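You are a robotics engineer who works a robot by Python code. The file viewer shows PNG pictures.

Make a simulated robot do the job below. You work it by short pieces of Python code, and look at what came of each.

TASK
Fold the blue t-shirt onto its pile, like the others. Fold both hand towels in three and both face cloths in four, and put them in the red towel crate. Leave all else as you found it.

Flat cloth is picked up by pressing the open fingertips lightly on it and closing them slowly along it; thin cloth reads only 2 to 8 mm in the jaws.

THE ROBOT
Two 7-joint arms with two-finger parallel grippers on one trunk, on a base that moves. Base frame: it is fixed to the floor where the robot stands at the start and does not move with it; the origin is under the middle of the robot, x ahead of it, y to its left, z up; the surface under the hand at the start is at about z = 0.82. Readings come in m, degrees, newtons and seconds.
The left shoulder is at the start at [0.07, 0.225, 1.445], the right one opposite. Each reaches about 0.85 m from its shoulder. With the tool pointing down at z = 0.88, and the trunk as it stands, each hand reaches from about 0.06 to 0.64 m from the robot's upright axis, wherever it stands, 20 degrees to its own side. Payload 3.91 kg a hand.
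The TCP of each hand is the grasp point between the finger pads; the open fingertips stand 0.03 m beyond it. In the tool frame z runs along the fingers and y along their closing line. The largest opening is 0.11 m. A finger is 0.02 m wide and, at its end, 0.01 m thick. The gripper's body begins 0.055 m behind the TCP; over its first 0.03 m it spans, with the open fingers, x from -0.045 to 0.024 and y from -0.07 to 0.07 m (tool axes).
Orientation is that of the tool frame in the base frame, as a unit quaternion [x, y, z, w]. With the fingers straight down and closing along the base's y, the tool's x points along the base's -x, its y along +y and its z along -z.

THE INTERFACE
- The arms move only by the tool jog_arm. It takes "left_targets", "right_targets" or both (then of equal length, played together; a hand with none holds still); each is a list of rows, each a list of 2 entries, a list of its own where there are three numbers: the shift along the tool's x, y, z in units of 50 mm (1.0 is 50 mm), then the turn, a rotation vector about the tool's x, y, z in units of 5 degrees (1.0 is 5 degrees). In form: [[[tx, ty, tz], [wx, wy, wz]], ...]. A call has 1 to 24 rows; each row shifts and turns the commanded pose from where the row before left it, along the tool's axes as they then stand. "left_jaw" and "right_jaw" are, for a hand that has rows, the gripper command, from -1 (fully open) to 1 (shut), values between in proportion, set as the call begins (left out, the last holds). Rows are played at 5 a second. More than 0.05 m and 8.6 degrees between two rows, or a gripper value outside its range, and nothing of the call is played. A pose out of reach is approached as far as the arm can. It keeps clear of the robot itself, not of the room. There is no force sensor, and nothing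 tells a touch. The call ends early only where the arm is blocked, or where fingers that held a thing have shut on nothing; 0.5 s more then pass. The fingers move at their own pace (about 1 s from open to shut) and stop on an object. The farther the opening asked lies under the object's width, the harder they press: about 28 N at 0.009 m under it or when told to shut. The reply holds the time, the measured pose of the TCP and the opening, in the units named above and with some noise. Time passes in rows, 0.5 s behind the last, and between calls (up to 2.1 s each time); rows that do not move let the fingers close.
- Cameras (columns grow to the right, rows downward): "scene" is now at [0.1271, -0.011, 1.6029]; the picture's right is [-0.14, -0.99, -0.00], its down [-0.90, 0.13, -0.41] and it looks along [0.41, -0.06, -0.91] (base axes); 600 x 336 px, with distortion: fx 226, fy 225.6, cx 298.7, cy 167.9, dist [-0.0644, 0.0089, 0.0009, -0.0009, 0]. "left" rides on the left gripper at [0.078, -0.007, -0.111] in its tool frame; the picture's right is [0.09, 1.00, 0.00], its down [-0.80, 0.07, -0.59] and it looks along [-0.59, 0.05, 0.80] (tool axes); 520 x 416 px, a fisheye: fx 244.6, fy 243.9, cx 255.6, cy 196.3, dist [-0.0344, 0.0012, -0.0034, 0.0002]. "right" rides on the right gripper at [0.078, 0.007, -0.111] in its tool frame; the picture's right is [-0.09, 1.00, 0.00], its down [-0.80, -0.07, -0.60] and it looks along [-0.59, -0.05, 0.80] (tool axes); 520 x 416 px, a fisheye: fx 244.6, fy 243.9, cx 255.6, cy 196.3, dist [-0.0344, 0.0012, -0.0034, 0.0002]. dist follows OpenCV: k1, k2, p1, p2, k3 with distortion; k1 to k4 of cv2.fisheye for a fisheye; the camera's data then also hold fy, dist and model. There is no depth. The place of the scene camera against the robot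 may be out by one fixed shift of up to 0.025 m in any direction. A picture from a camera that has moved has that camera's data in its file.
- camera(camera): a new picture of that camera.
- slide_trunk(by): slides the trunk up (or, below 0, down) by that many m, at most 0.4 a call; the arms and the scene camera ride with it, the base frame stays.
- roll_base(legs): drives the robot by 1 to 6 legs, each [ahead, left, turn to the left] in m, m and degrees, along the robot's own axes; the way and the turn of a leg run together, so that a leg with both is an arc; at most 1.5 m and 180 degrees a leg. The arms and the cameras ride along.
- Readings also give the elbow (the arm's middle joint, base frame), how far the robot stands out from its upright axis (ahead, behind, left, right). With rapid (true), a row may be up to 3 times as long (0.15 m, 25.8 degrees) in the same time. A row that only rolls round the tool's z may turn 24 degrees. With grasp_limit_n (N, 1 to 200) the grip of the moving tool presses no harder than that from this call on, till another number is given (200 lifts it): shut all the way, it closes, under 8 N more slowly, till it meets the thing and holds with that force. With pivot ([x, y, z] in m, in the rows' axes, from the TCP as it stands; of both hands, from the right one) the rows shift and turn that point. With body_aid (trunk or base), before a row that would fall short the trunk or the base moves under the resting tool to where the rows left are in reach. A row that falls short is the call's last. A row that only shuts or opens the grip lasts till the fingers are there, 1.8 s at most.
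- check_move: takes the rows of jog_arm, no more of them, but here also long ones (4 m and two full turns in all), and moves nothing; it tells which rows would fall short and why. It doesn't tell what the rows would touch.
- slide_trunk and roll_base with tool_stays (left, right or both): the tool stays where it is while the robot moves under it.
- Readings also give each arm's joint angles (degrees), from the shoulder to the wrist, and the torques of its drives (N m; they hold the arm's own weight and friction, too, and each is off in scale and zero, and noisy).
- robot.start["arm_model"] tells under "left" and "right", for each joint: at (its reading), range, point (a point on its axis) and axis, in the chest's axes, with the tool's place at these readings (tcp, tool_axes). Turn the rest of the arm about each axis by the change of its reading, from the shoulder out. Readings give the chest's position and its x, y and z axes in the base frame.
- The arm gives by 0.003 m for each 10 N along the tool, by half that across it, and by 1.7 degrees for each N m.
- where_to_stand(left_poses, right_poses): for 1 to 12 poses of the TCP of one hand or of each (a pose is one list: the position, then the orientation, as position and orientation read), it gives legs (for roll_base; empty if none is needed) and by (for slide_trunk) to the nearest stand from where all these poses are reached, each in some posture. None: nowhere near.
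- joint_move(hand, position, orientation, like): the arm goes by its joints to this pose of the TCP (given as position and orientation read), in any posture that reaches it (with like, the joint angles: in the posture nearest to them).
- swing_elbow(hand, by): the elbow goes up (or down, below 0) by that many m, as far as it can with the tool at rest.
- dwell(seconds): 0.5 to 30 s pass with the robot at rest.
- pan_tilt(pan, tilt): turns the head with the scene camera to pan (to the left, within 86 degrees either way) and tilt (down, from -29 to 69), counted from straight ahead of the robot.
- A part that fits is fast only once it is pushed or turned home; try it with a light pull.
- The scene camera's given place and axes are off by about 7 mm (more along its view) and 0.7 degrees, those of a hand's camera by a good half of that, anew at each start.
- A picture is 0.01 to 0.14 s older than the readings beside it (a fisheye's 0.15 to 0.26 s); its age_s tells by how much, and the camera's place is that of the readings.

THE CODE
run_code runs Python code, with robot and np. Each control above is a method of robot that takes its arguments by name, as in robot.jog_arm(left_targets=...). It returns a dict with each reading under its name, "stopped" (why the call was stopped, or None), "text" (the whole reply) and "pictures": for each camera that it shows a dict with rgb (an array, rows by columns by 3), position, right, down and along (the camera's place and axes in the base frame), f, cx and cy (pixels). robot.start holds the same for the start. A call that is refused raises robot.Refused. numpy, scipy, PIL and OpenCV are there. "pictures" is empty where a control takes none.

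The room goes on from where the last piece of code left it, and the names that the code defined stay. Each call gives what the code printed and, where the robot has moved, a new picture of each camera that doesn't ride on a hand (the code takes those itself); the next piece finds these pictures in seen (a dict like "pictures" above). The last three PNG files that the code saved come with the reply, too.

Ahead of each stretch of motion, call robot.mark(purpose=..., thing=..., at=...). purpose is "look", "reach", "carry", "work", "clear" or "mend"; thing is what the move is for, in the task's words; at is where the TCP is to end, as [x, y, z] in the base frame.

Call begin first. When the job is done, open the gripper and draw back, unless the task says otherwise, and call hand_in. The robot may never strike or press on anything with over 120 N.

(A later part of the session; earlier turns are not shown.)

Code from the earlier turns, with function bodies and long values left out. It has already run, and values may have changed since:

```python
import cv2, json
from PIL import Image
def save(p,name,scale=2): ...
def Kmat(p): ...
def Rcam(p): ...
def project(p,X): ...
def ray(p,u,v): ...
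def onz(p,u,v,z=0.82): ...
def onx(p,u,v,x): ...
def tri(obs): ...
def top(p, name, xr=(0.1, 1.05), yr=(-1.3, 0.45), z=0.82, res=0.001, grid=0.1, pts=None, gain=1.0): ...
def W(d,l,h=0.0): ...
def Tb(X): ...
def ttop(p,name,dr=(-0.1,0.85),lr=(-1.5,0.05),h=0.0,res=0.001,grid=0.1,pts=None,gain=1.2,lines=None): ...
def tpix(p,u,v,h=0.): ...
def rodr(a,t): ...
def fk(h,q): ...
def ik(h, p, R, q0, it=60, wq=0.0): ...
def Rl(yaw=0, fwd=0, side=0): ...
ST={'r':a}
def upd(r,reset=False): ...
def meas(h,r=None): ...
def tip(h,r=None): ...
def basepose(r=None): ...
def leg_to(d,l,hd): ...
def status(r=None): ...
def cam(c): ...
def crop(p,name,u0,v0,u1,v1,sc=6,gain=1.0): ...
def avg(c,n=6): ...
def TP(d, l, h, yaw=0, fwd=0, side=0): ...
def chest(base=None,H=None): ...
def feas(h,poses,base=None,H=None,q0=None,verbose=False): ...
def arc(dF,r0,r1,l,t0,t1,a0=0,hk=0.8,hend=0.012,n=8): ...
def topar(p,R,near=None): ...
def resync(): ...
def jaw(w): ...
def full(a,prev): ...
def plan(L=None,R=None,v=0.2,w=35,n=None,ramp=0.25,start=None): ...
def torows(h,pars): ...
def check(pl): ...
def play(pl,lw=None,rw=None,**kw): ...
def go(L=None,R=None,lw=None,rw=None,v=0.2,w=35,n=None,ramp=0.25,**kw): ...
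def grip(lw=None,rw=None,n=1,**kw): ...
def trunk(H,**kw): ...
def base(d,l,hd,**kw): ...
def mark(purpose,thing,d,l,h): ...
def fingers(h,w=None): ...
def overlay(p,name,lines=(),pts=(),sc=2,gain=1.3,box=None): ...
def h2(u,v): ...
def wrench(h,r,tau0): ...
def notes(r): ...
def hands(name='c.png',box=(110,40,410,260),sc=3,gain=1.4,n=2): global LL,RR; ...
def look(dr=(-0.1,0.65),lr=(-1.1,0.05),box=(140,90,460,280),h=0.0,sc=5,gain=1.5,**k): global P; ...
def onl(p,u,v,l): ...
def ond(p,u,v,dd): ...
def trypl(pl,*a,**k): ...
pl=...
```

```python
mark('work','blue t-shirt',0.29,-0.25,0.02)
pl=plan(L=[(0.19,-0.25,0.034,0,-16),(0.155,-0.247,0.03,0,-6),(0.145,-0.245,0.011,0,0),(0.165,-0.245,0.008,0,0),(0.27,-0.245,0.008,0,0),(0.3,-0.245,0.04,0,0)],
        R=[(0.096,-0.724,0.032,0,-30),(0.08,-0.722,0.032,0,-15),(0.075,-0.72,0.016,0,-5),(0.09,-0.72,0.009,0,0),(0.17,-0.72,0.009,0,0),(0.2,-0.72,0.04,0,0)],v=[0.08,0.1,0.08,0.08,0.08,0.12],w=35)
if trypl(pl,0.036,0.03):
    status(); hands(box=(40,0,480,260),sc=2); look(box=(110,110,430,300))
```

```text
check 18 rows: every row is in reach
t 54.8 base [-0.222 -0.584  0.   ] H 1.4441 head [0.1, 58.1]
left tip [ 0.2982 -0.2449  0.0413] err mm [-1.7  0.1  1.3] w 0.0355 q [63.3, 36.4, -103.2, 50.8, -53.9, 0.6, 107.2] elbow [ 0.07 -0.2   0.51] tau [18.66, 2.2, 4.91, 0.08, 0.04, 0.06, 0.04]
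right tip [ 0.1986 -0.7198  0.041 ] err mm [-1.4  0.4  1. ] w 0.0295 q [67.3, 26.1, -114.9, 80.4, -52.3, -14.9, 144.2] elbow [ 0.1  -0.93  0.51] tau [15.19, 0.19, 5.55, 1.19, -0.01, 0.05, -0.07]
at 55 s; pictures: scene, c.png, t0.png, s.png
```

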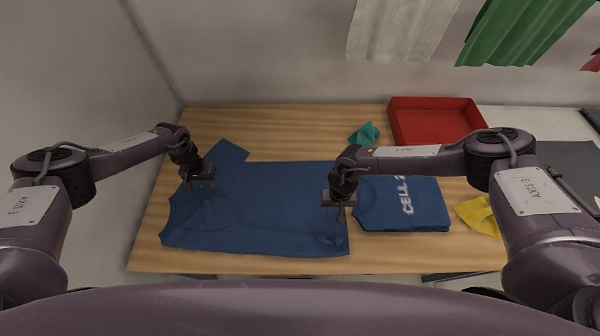

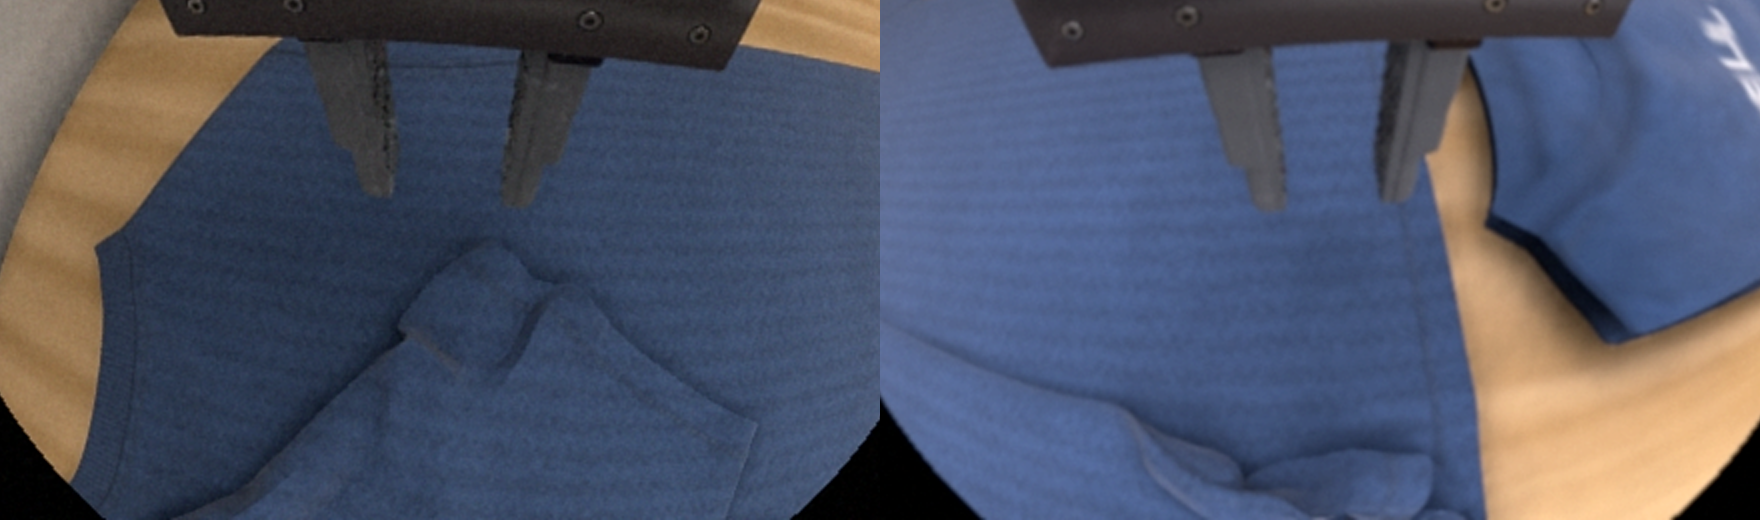

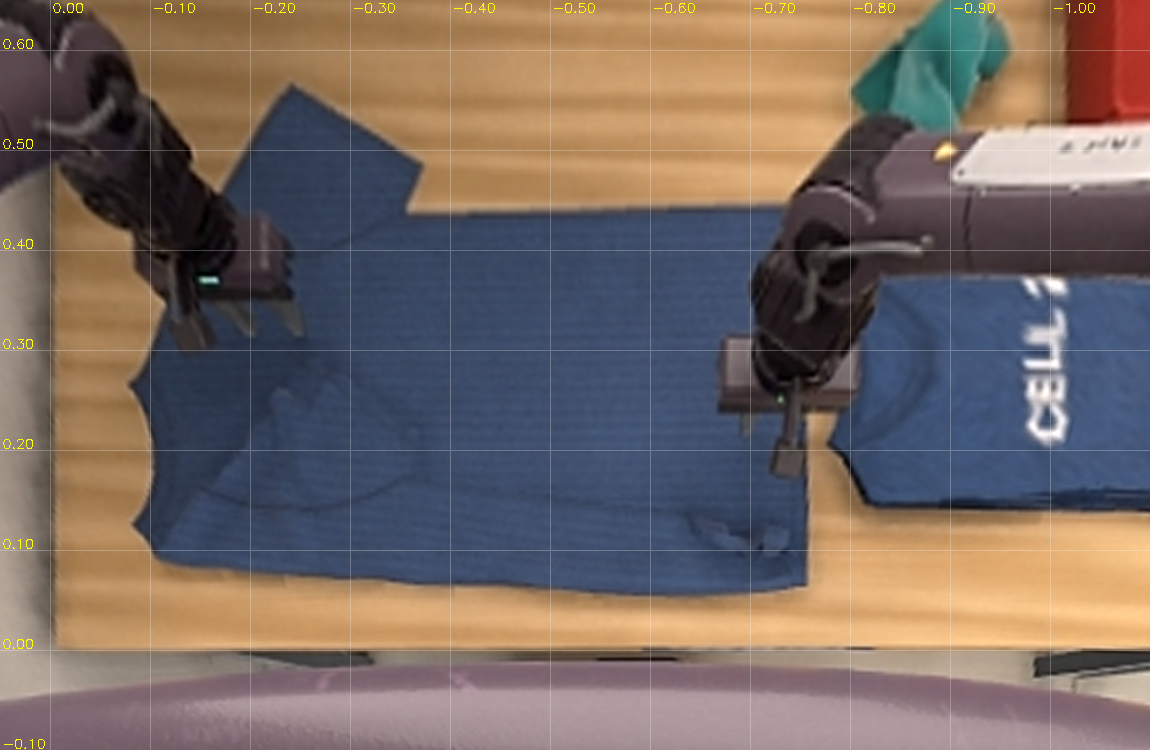

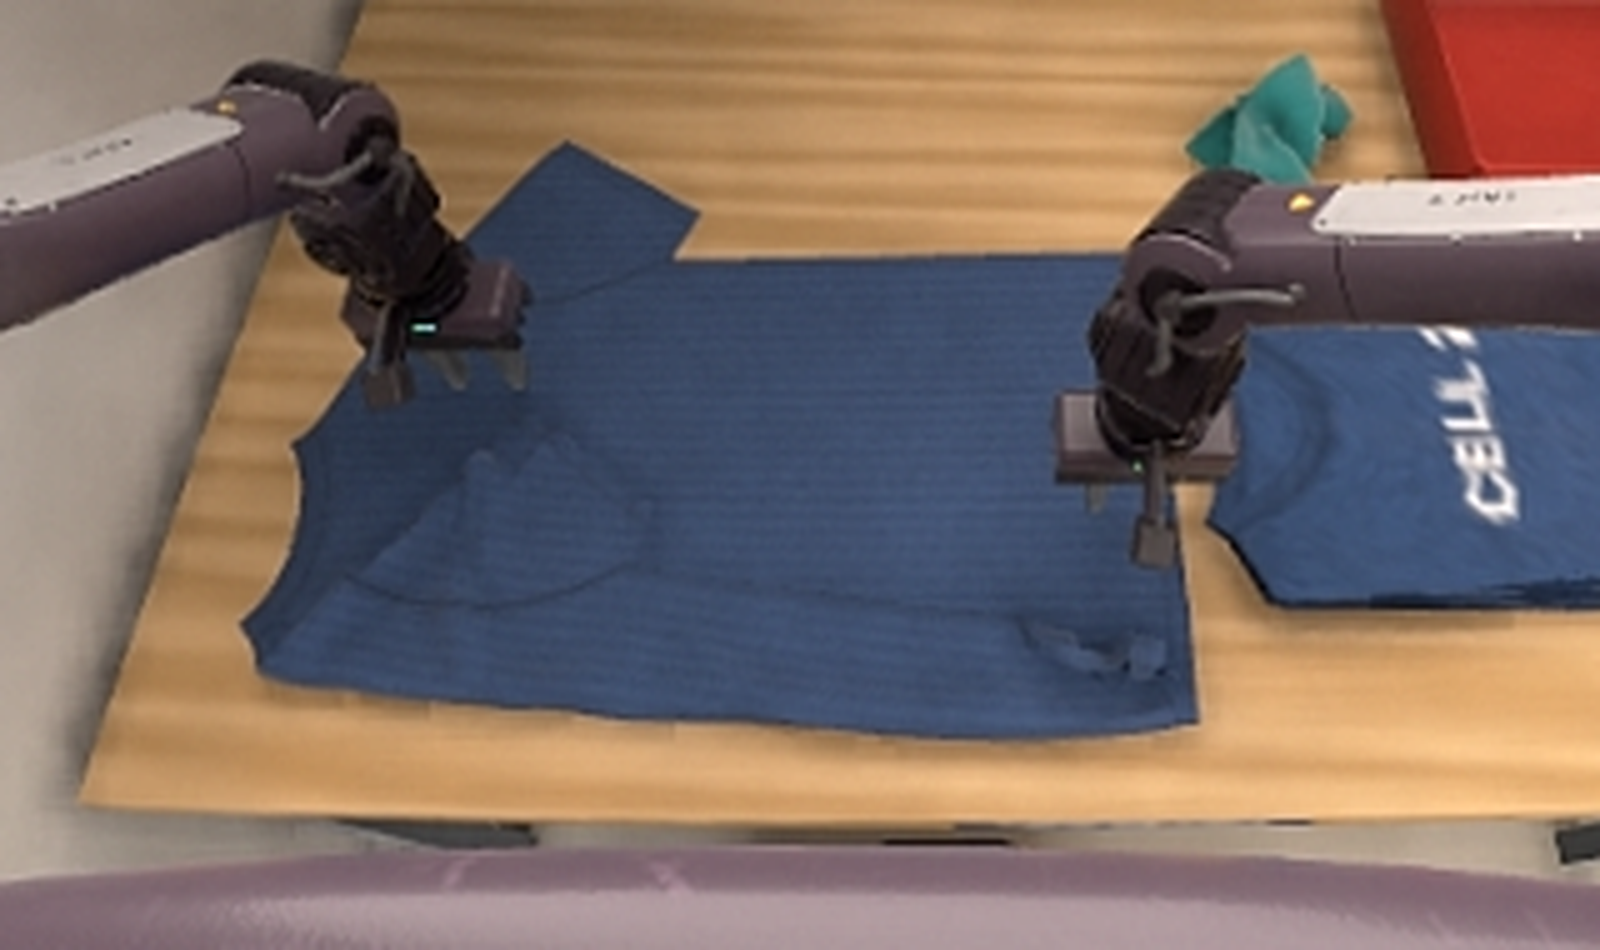

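```python
P=avg('scene',12)
def enh(im,lo=1,hi=99):
    g=cv2.cvtColor(im,cv2.COLOR_RGB2LAB); g[...,0]=cv2.createCLAHE(4.0,(4,4)).apply(g[...,0]); return cv2.cvtColor(g,cv2.COLOR_LAB2RGB)
Image.fromarray(enh(ttop(P,None,dr=(0,0.3),lr=(-0.8,-0.05),res=0.0004,grid=0.05))).save('t0.png')
Image.fromarray(enh(ttop(avg('right',4),None,dr=(0.05,0.25),lr=(-0.8,-0.55),res=0.0003,grid=0.02,h=0.008))).save('t1.png')
```

```text
at 55 s; pictures: t0.png, t1.png
```

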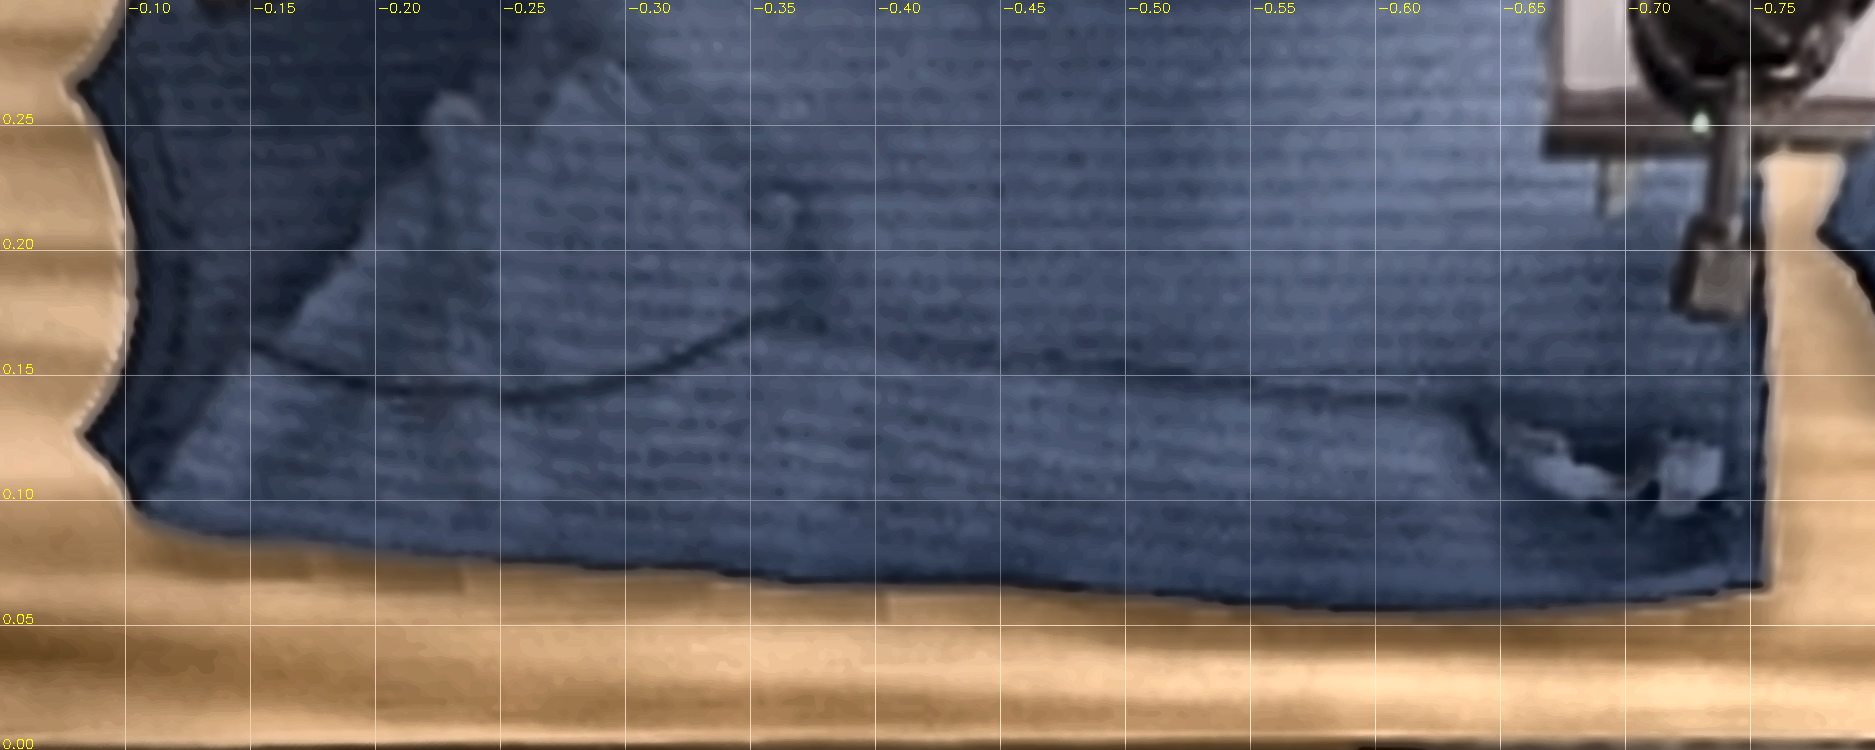

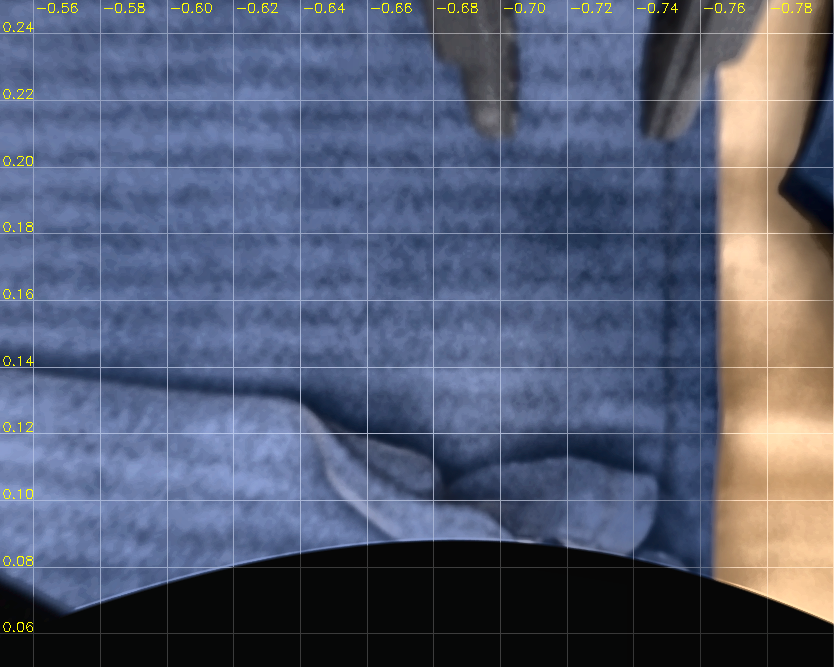

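```python
mark('mend','blue t-shirt',0.10,-0.19,0.008)
pl=plan(L=[(0.19,-0.205,0.035,0,0),(0.145,-0.19,0.008,0,0),(0.103,-0.188,0.008,0,0),(0.103,-0.188,0.04,0,0)],
        R=[(0.15,-0.718,0.04,0,0),(0.12,-0.715,0.04,0,0),(0.105,-0.715,0.04,0,0),(0.10,-0.715,0.04,0,0)],v=[0.15,0.08,0.06,0.08])
if trypl(pl,0.06,0.05):
    status(); hands(box=(40,0,480,260),sc=2); P=avg('scene',8)
    Image.fromarray(enh(ttop(P,None,dr=(0,0.3),lr=(-0.8,-0.05),res=0.0005,grid=0.05))).save('t0.png')
    Image.fromarray(enh(ttop(avg('right',4),None,dr=(0.02,0.2),lr=(-0.8,-0.6),res=0.00025,grid=0.02,h=0.008))).save('t1.png')
```

```text
check 16 rows: every row is in reach
t 59.0 base [-0.222 -0.584  0.   ] H 1.4442 head [0.1, 58.1]
left tip [ 0.1012 -0.1879  0.0418] err mm [-1.6  0.1  1.8] w 0.0595 q [53.3, 70.6, -104.2, 92.8, -41.1, -13.5, 107.6] elbow [-0.07 -0.09  0.55] tau [10.22, 6.27, 4.91, 1.85, -0.03, 0.06, 0.1]
right tip [ 0.0984 -0.7145  0.041 ] err mm [-1.6  0.4  1. ] w 0.0496 q [63.5, 32.3, -117.2, 97.6, -50.2, -27.1, 151.2] elbow [ 0.07 -0.96  0.5 ] tau [12.6, 0.96, 5.22, 2.77, 0.03, -0.03, -0.02]
at 59 s; pictures: scene, c.png, t0.png, t1.png
```

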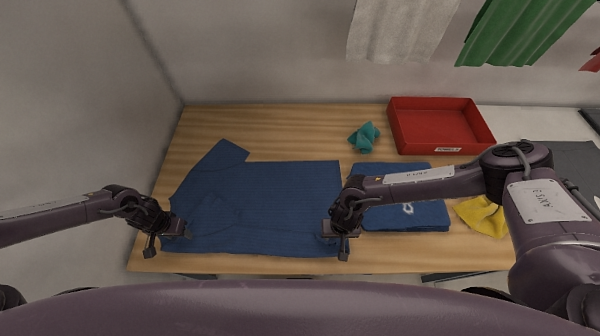

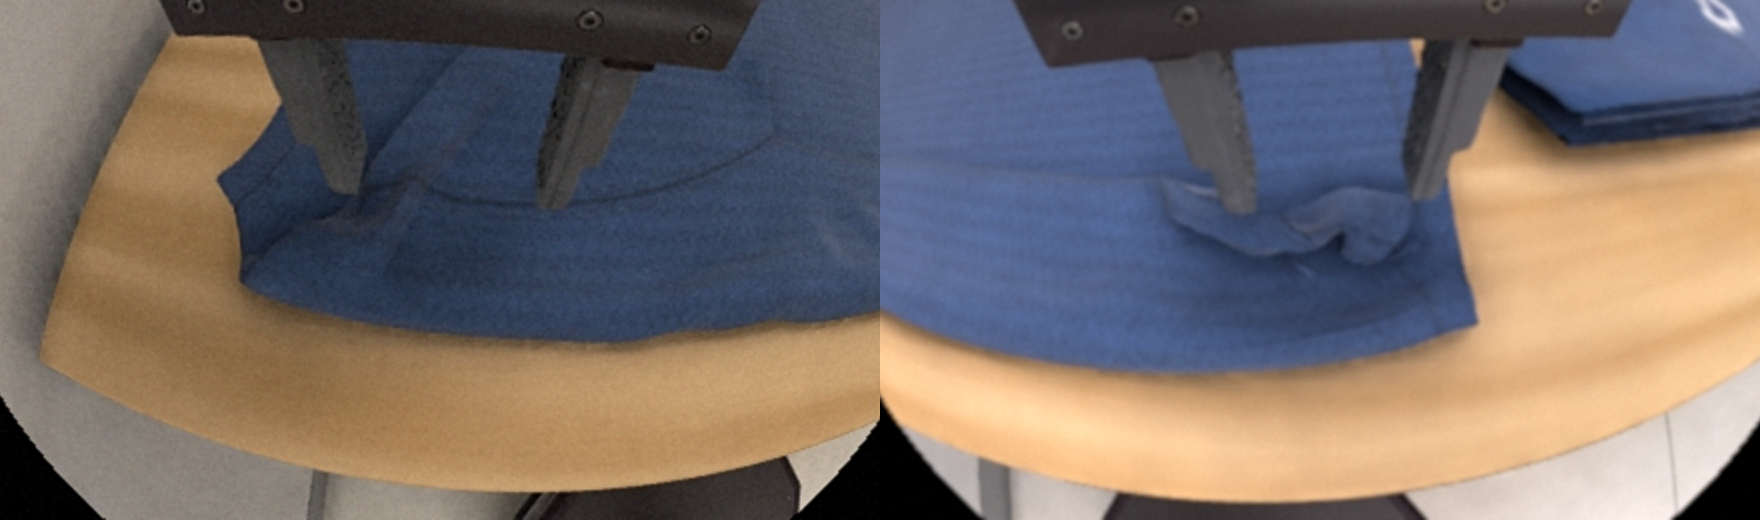

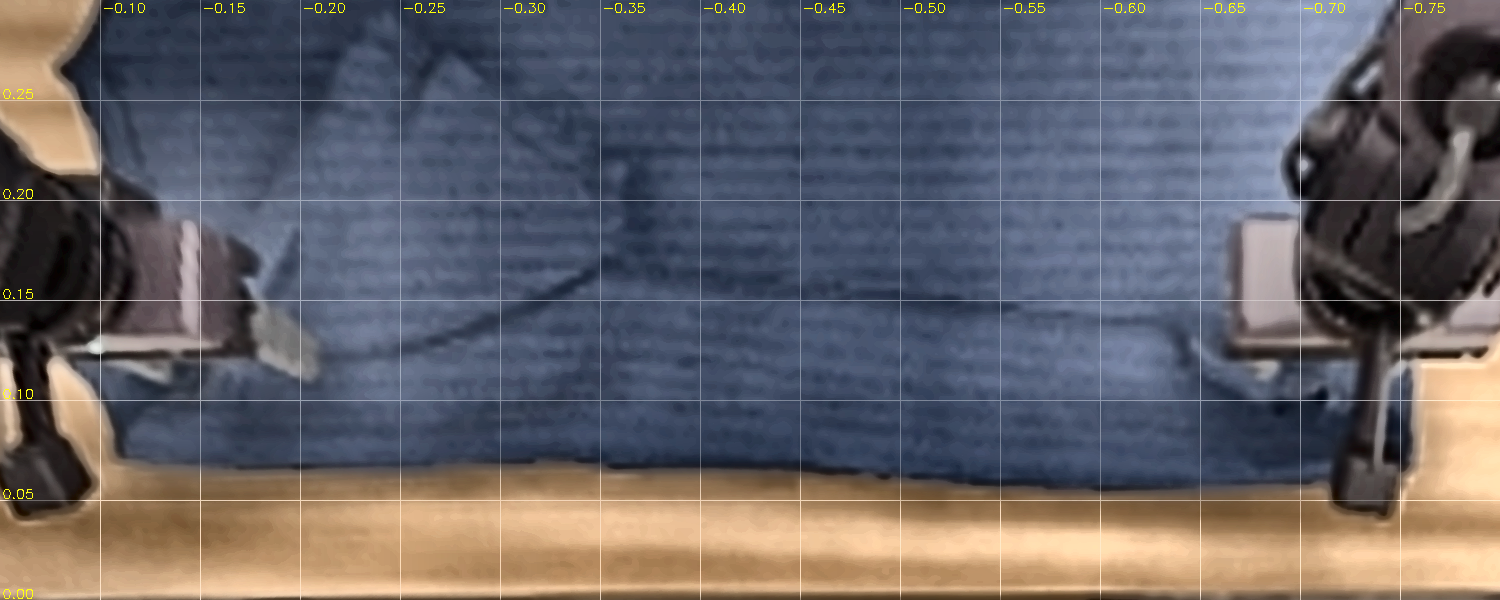

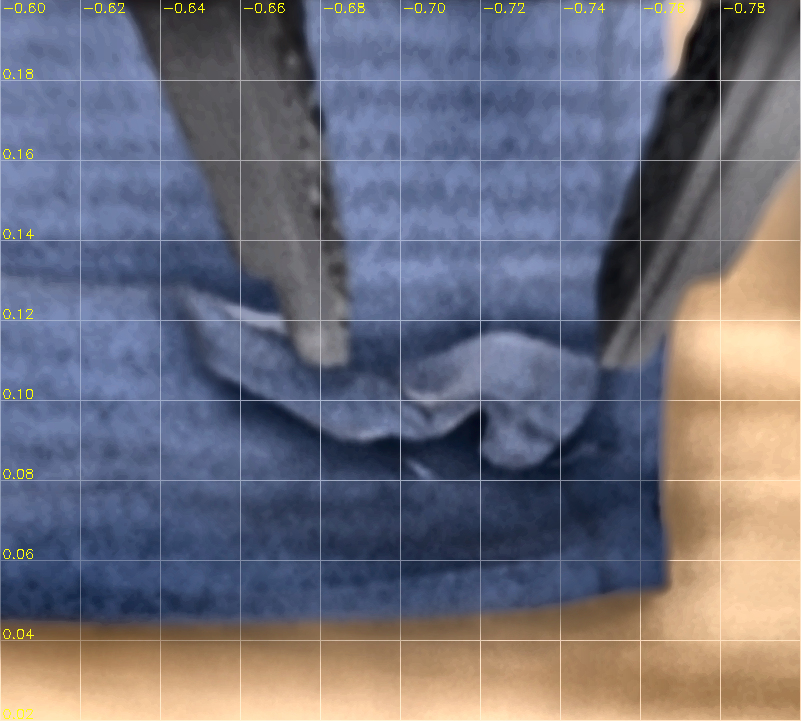

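```python
qL=[50,0,-5,40,-5,-85,100]; qR=[40,0,5,50,0,-90,90]
for b,H in[((-0.14,-0.57,0),1.27),((-0.14,-0.57,-8),1.3),((-0.14,-0.57,-8),1.27),((-0.16,-0.57,-10),1.27)]:
    for h,q0,pp in(('left',qL,[(0.535,-0.243,0.03,-90,0),(0.535,-0.243,0,-90,0),(0.33,-0.245,0.19,-90,20),(0.24,-0.245,0.1,-90,35),(0.14,-0.245,0.015,-90,45)]),('right',qR,[(0.42,-0.735,0.03,90,0),(0.42,-0.735,0,90,0),(0.335,-0.735,0.08,90,15),(0.30,-0.735,0.05,90,30),(0.26,-0.735,0.015,90,45)])):
        E,Q=feas(h,[TP(*a) for a in pp],b,H,q0); print(b,H,h,E.round(0),'q4',Q[:,3].round(0),'q6',Q[:,5].round(0),'q7',Q[:,6].round(0),'q1',Q[:,0].round(0))
```

```text
(-0.14, -0.57, 0) 1.27 left [14. 18.  0.  0. 19.] q4 [ 17.  15. 123. 138. 131.] q6 [ 45.  43.   3. -41. -95.] q7 [134. 132.  89.  61.  93.] q1 [ 82.  78. 138. 120.  74.]
(-0.14, -0.57, 0) 1.27 right [38. 33. 83. 86. 70.] q4 [ 36.  31. 104. 121. 120.] q6 [  7.  -6.  -1. -40. -72.] q7 [165. 170. 102.  76.  50.] q1 [ 80.  72. 115. 106.  85.]
(-0.14, -0.57, -8) 1.3 left [  0.   0. 203. 257. 209.] q4 [15. 10.  4.  4.  4.] q6 [ -67.  -65. -113.  -95.  -70.] q7 [ -48.  -60.  -39.  -98. -160.] q1 [60. 60. 69. 26. -6.]
(-0.14, -0.57, -8) 1.3 right [ 23.  17. 127. 111.  90.] q4 [ 19.  19.  30. 107. 106.] q6 [ 16.  14.  25. -38. -70.] q7 [170. 170. 162.  73.  47.] q1 [76. 73. 83. 97. 79.]
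(-0.14, -0.57, -8) 1.27 left [  0.   0. 210. 269. 232.] q4 [18. 15.  4.  4.  4.] q6 [ -71.  -68. -113. -113.  -76.] q7 [ -41.  -49.  -38.  -89. -155.] q1 [61. 60. 73. 34. -4.]
(-0.14, -0.57, -8) 1.27 right [ 27.  23. 110. 113.  94.] q4 [ 20.  19.  87. 113. 112.] q6 [ 18.  16.   7. -36. -64.] q7 [170. 170. 109.  70.  48.] q1 [ 79.  76. 109. 103.  86.]
(-0.16, -0.57, -10) 1.27 left [  0.   0. 199. 262. 230.] q4 [14. 10.  4.  4.  4.] q6 [ -72.  -70. -113. -109.  -75.] q7 [ -52.  -62.  -37.  -85. -154.] q1 [63. 62. 73. 36. -4.]
(-0.16, -0.57, -10) 1.27 right [ 12.   7. 116. 177. 101.] q4 [ 16.  16.  21.  16. 107.] q6 [ 22.  19.  33.  12. -63.] q7 [170. 170. 169. 170.  49.] q1 [79. 76. 85. 77. 85.]
at 59 s; pictures: none, as the robot has not moved
```

```python
def nat(h,pose,base=None,H=None,verbose=False):
    # elbow-down solution from several seeds
    c,A=chest(base,H); p,R=pose; best=None
    for q7 in(0,-90,90,-160,160):
      for s_ in([30,8,-10,70,0,-80],[-30,8,0,120,0,-60]):
        q,e=ik(h,A.T@(p-c),A.T@R,np.array(s_+[q7],float),it=40)
        sc=e+0.01*abs(q[2])+0.002*abs(q[6])
        if best is None or sc<best[0]: best=(sc,e,q)
      if best[1]<0.5 and abs(best[2][2])<50: break
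    return best[1],best[2],Tb(c+A@fk(h,best[2])[2][3])
def survey(h,pp,b=None,H=None):
    o=[nat(h,TP(*a),b,H) for a in pp]; Q=np.array([x[1] for x in o])
    print(b,H,h,'err',np.round([x[0] for x in o]),*[f'q{i+1} {Q[:,i].round(0)}' for i in(0,2,3,4,5,6)],'elb',np.round([x[2] for x in o],2).tolist())
for b,H in[((-0.14,-0.57,-8),1.3),((-0.14,-0.57,-8),1.27)]:
    survey('left',[(0.535,-0.243,0.03,-90,0),(0.535,-0.243,0,-90,0),(0.33,-0.245,0.19,-90,20),(0.24,-0.245,0.1,-90,35),(0.14,-0.245,0.015,-90,45)],b,H)
    survey('right',[(0.42,-0.735,0.03,90,0),(0.42,-0.735,0,90,0),(0.335,-0.735,0.08,90,15),(0.30,-0.735,0.05,90,30),(0.26,-0.735,0.015,90,45)],b,H)
```

```text
(-0.14, -0.57, -8) 1.3 left err [0. 0. 0. 0. 0.] q1 [ 50.  51.   8. -57. -64.] q3 [ 9.  6. 35. 36. 32.] q4 [ 31.  24. 128. 137. 127.] q5 [-40. -32. -10. -43. -29.] q6 [ -81.  -75. -112.  -40.  -14.] q7 [ -64.  -70. -110.  -21.  -75.] elb [[0.2, -0.28, 0.31], [0.2, -0.28, 0.32], [0.01, -0.41, 0.19], [-0.22, -0.16, 0.33], [-0.31, -0.36, 0.33]]
(-0.14, -0.57, -8) 1.3 right err [0. 0. 0. 0. 0.] q1 [ 33.  34.   6.  -1. -14.] q3 [ -5.  -9.  -9. -29. -45.] q4 [ 60.  55. 104. 115. 117.] q5 [-40. -41. -37. -25.  31.] q6 [-95. -89. -97. -73. -46.] q7 [-49. -47. -53. -35. -71.] elb [[0.08, -0.79, 0.24], [0.08, -0.8, 0.24], [-0.05, -0.78, 0.19], [-0.11, -0.92, 0.2], [-0.17, -0.94, 0.22]]
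(-0.14, -0.57, -8) 1.27 left err [0. 0. 0. 0. 0.] q1 [ 49.  50. -14. -56. -64.] q3 [14.  9. 20. 43. 37.] q4 [ 36.  31. 124. 141. 133.] q5 [-44. -40. -82. -54. -35.] q6 [-88. -81. -13. -39. -16.] q7 [-62. -64.  40. -11. -74.] elb [[0.2, -0.28, 0.28], [0.2, -0.28, 0.28], [0.01, -0.06, 0.43], [-0.21, -0.15, 0.3], [-0.31, -0.38, 0.31]]
(-0.14, -0.57, -8) 1.27 right err [0. 0. 0. 0. 0.] q1 [ 33.  33.   7.  -1. -12.] q3 [ -3.  -5.  -8. -23. -47.] q4 [ 65.  60. 107. 118. 122.] q5 [-38. -40. -33. -40.  33.] q6 [-101.  -95. -102.  -77.  -51.] q7 [-53. -49. -58. -28. -72.] elb [[0.08, -0.77, 0.21], [0.08, -0.79, 0.21], [-0.04, -0.77, 0.16], [-0.11, -0.9, 0.17], [-0.17, -0.95, 0.2]]
at 59 s; pictures: none, as the robot has not moved
```

```python
def rel(par,b,H,h):
    # the params now that become par once the robot stands at b with height H
    c1,A1=chest(b,H); c0,A0=chest(basepose()); p,R=TP(*full(par,[0]*6))
    M=A0@A1.T; return tuple(topar(c0+M@(p-c1),M@R,near=par[3]))
mark('reach','blue t-shirt',0.535,-0.243,0.035)
b=(-0.14,-0.57,-8); H=1.3
gl=rel((0.53,-0.243,0.04,-90,0),b,H,'left'); gr=rel((0.417,-0.733,0.04,90,0),b,H,'right'); print(np.round(gl,3),np.round(gr,3))
pl=plan(L=[gl],R=[gr],v=0.25,w=40)
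if trypl(pl,0.03,0.03):
    status()
    base(*b); trunk(H); status(); print(ST['r']['stands out'])
    hands(box=(40,0,480,260),sc=2); look(box=(90,90,470,310),sc=4)
```

```text
[  0.396  -0.167   0.184 -82.     -0.     -0.   ] [ 0.352 -0.668  0.184 98.    -0.    -0.   ]
check 15 rows: every row is in reach
t 63.5 base [-0.222 -0.584  0.   ] H 1.4439 head [0.1, 58.1]
left tip [ 0.3986 -0.1657  0.1854] err mm [2.8 1.5 1.2] w 0.0295 q [80.3, 22.8, -128.0, 19.5, -63.1, 34.5, 16.4] elbow [ 0.12 -0.26  0.56] tau [22.73, 0.89, 1.63, -4.43, 0.09, -0.01, 0.07]
right tip [ 0.3503 -0.6684  0.1853] err mm [-1.7 -0.2  1.1] w 0.0295 q [91.1, 6.5, -126.5, 60.6, -57.8, 17.9, 51.0] elbow [ 0.14 -0.83  0.62] tau [20.62, 0.51, 5.09, -2.2, 0.09, -0.12, -0.03]
t 67.8 base [-0.143 -0.574 -7.9  ] H 1.3 head [0.1, 58.1]
left tip [ 0.5314 -0.2422  0.043 ] err mm [0. 0. 0.] w 0.0295 q [80.3, 22.2, -129.0, 18.7, -63.1, 35.7, 16.5] elbow [ 0.24 -0.3   0.42] tau [22.0, 0.05, 1.1, -5.17, 0.19, 0.08, 0.13]
right tip [ 0.4145 -0.7324  0.0431] err mm [0. 0. 0.] w 0.0295 q [91.4, 6.6, -126.4, 60.9, -57.7, 17.6, 51.2] elbow [ 0.19 -0.87  0.47] tau [19.92, -0.14, 4.81, -3.04, 0.12, 0.0, -0.09]
[0.68, 0.26, 0.52, 0.32]
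at 68 s; pictures: scene, c.png, t0.png, s.png
```

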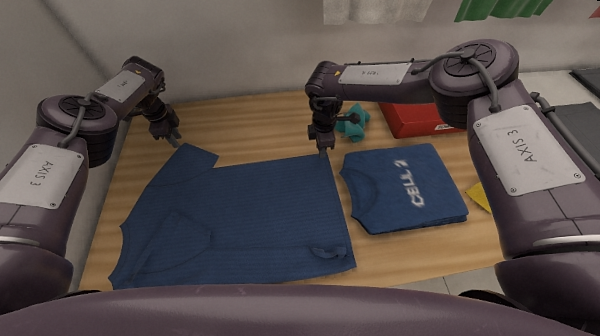

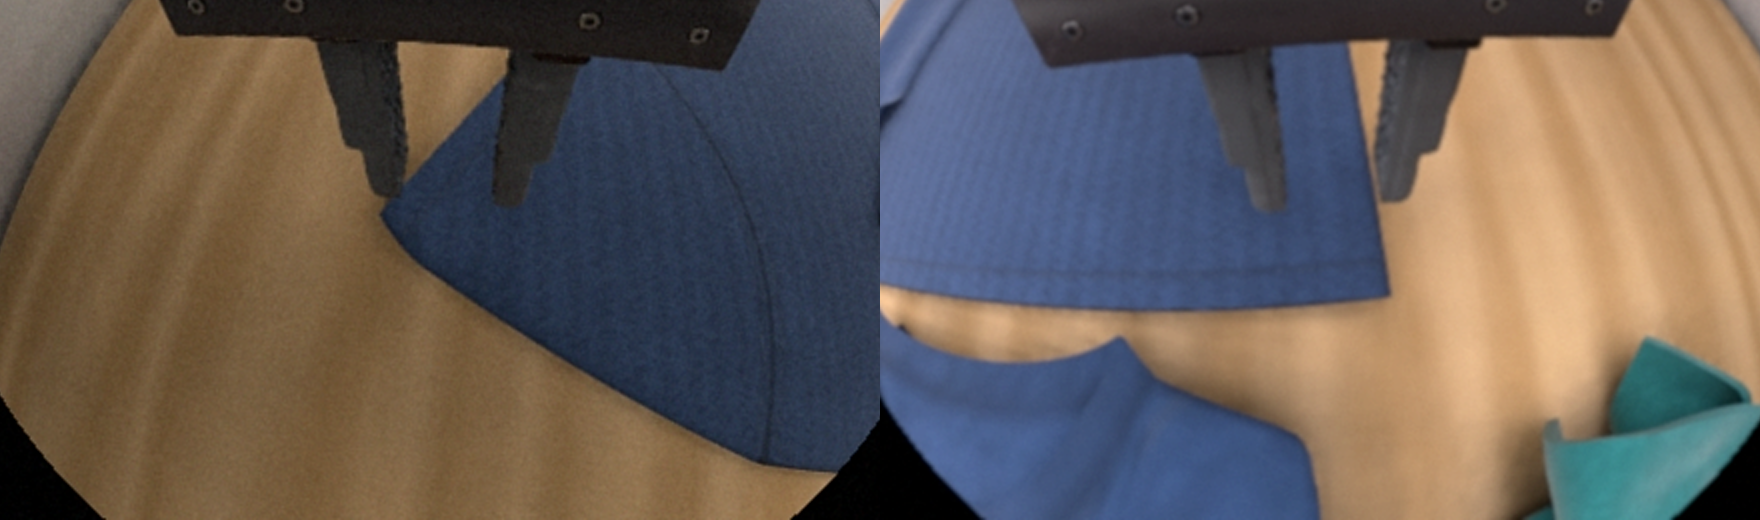

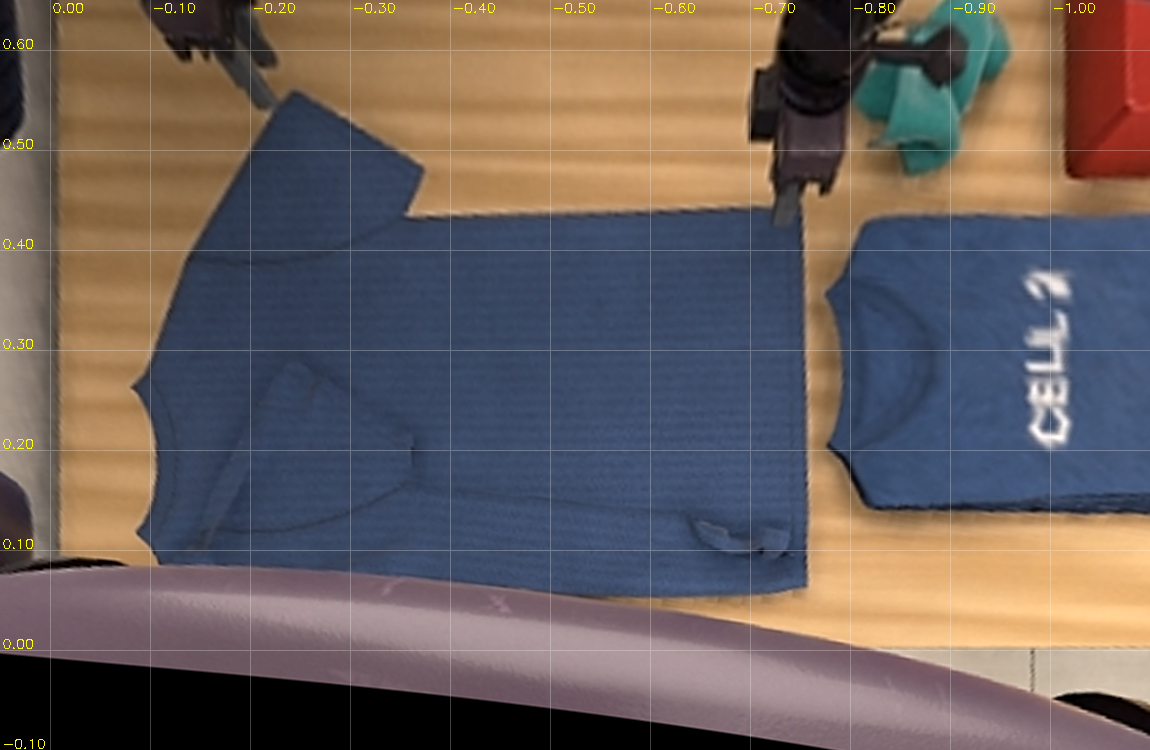

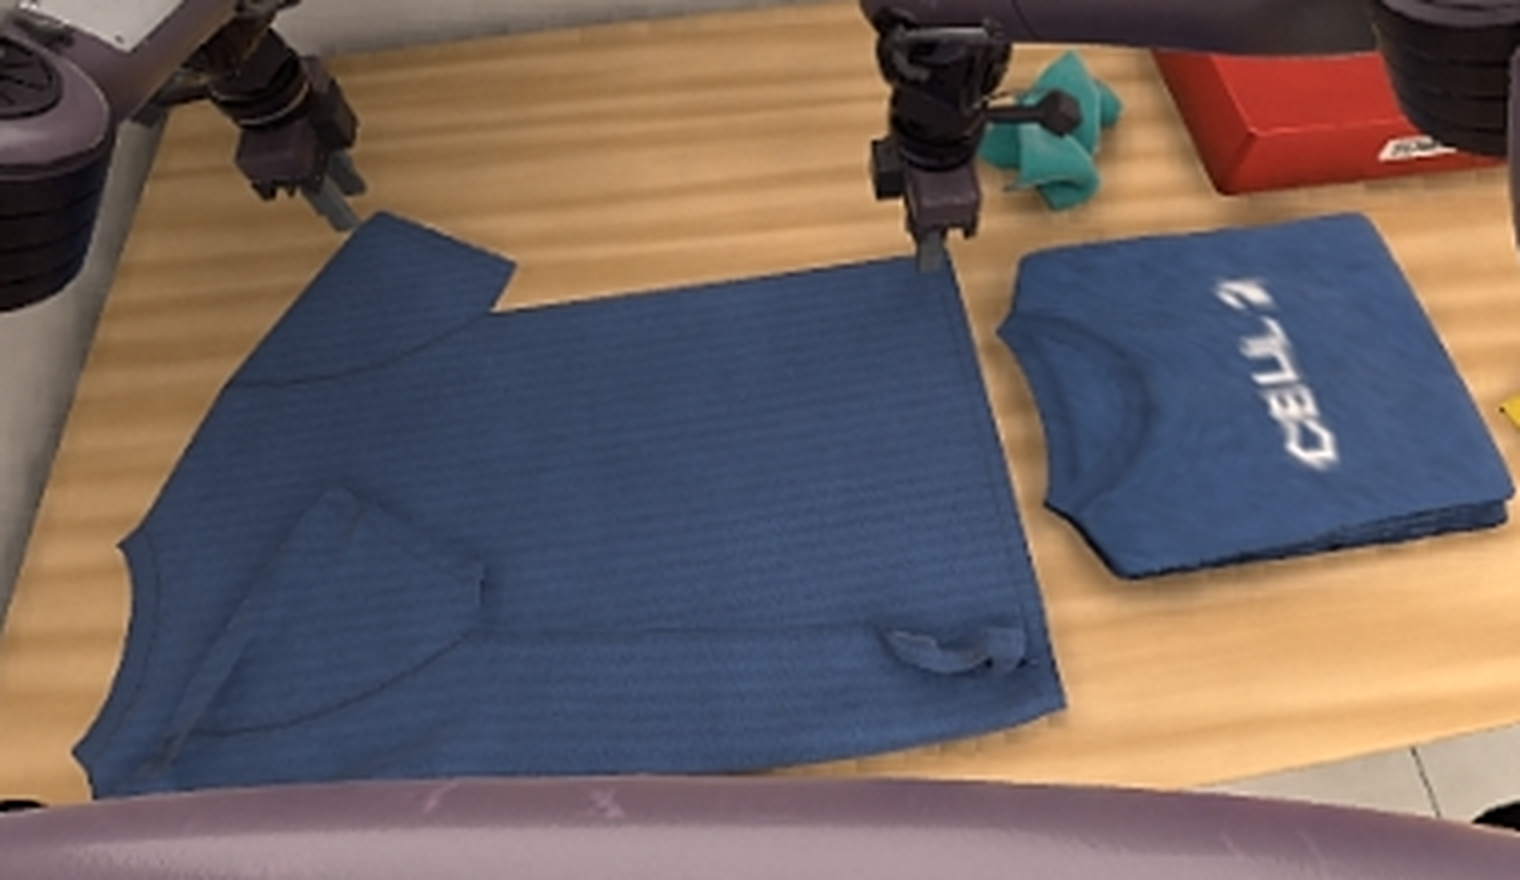

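```python
def hp(x,y,box=(40,0,480,260),sc=2):
    # pixel in the joined, flipped hands picture -> (picture,u,v)
    wd=(box[2]-box[0])*sc; p=LL if x<wd else RR; x=x%wd
    return p,box[2]-(x+.5)/sc-.5,box[3]-(y+.5)/sc-.5
print(tpix(*hp(380,213),0.002).round(4),tpix(*hp(1391,296),0.002).round(4))
def sp(x,y,box,sc): return P,box[0]+(x+.5)/sc-.5,box[1]+(y+.5)/sc-.5
bx=(90,90,470,310)
print('scene',tpix(*sp(381,211,bx,4)).round(3))
X,e=tri([hp(1121,337),sp(998,331,bx,4)]); print('pile neck',Tb(X).round(3),e)
for nm,(x,y),hh in[('far sh',(1025,255),.035),('far fold',(1360,212),.035),('near fold top',(1516,493),.035),('near fold bot',(1505,522),0),('near sh',(1122,577),0.0),('near neck',(1045,500),0.035)]: print(nm,tpix(*sp(x,y,bx,4),hh).round(3))
```

```text
[ 0.5609 -0.2507  0.002 ] [ 0.4369 -0.7603  0.002 ]
scene [ 0.559 -0.246  0.   ]
pile neck [ 0.341 -0.774  0.025] [array([-2.8,  5.3]), array([1.4, 0.4])]
far sh [ 0.407 -0.806  0.035]
far fold [ 0.413 -1.113  0.035]
near fold top [ 0.15  -1.118  0.035]
near fold bot [ 0.138 -1.127  0.   ]
near sh [ 0.143 -0.819  0.   ]
near neck [ 0.197 -0.768  0.035]
at 68 s; pictures: none, as the robot has not moved
```

```python
mark('reach','blue t-shirt',0.533,-0.249,0.0)
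pl=plan(L=[(0.533,-0.249,0.015,-90,0,0),(0.533,-0.249,0.0,-90,0,0)],R=[(0.416,-0.74,0.015,90,0,0),(0.416,-0.74,0.0,90,0,0)],v=[0.06,0.03])
if trypl(pl):
    status(); hands()
```

```text
check 7 rows: every row is in reach
t 69.4 base [-0.143 -0.574 -7.9  ] H 1.2996 head [0.1, 58.1]
left tip [ 0.5326 -0.2491  0.0024] err mm [-0.5 -0.   2.4] w 0.0295 q [76.1, 18.9, -143.6, 17.5, -47.4, 46.0, 32.2] elbow [ 0.24 -0.31  0.4 ] tau [18.0, -0.36, 1.33, -3.95, 0.36, 0.0, 0.08]
right tip [ 0.4166 -0.7405  0.0024] err mm [ 0.5 -0.5  2.4] w 0.0295 q [84.7, 4.9, -125.8, 52.8, -56.7, 16.2, 46.6] elbow [ 0.19 -0.86  0.44] tau [16.87, -0.79, 3.65, -1.99, 0.11, 0.07, -0.06]
at 69 s; pictures: scene, c.png
```

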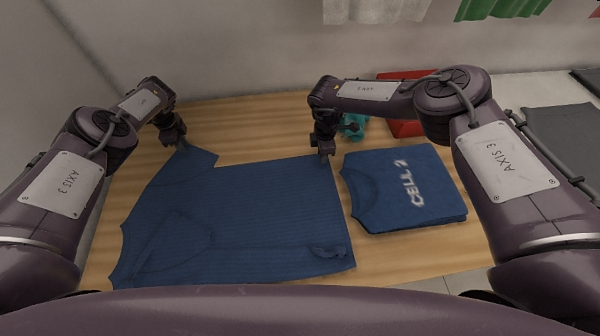

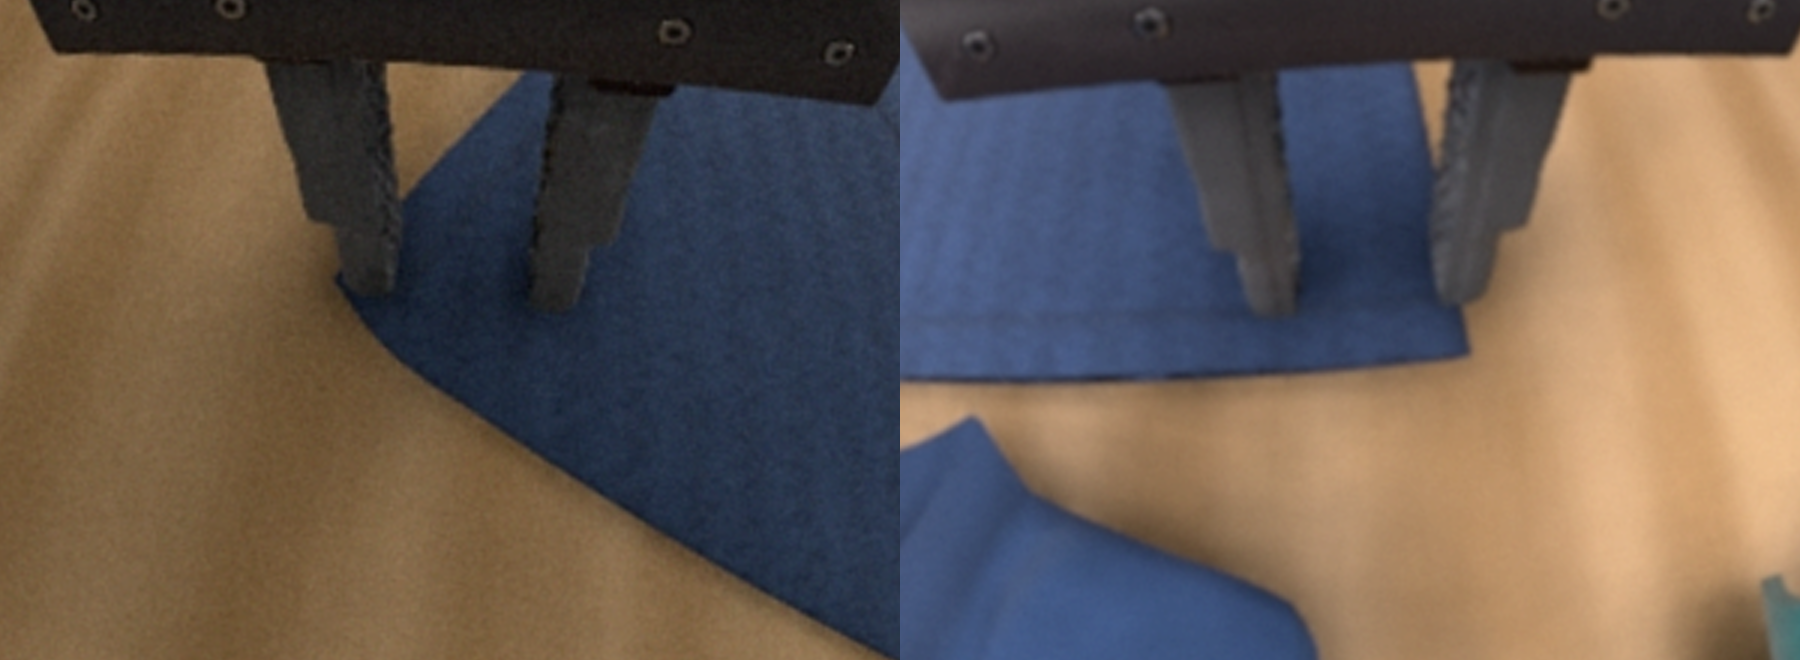

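```python
mark('work','blue t-shirt',0.533,-0.249,0.0)
grip(0,0,grasp_limit_n=7); status(); hands(); look(box=(90,90,470,310),sc=4)
```

```text
t 71.8 base [-0.143 -0.574 -7.9  ] H 1.2995 head [0.1, 58.1]
left tip [ 0.533  -0.2493  0.0025] err mm [-0.1 -0.3  2.5] w 0.0 q [76.0, 18.9, -142.9, 17.1, -48.0, 45.5, 31.4] elbow [ 0.24 -0.31  0.4 ] tau [18.08, 0.93, 0.63, -3.84, -0.09, -0.08, 0.03]
right tip [ 0.4169 -0.7402  0.0026] err mm [ 0.8 -0.1  2.6] w 0.0021 q [84.7, 4.9, -125.7, 52.8, -56.7, 16.0, 46.5] elbow [ 0.19 -0.86  0.44] tau [16.06, 0.42, 3.04, -1.98, -0.06, -0.2, -0.08]
at 72 s; pictures: scene, c.png, t0.png, s.png
```

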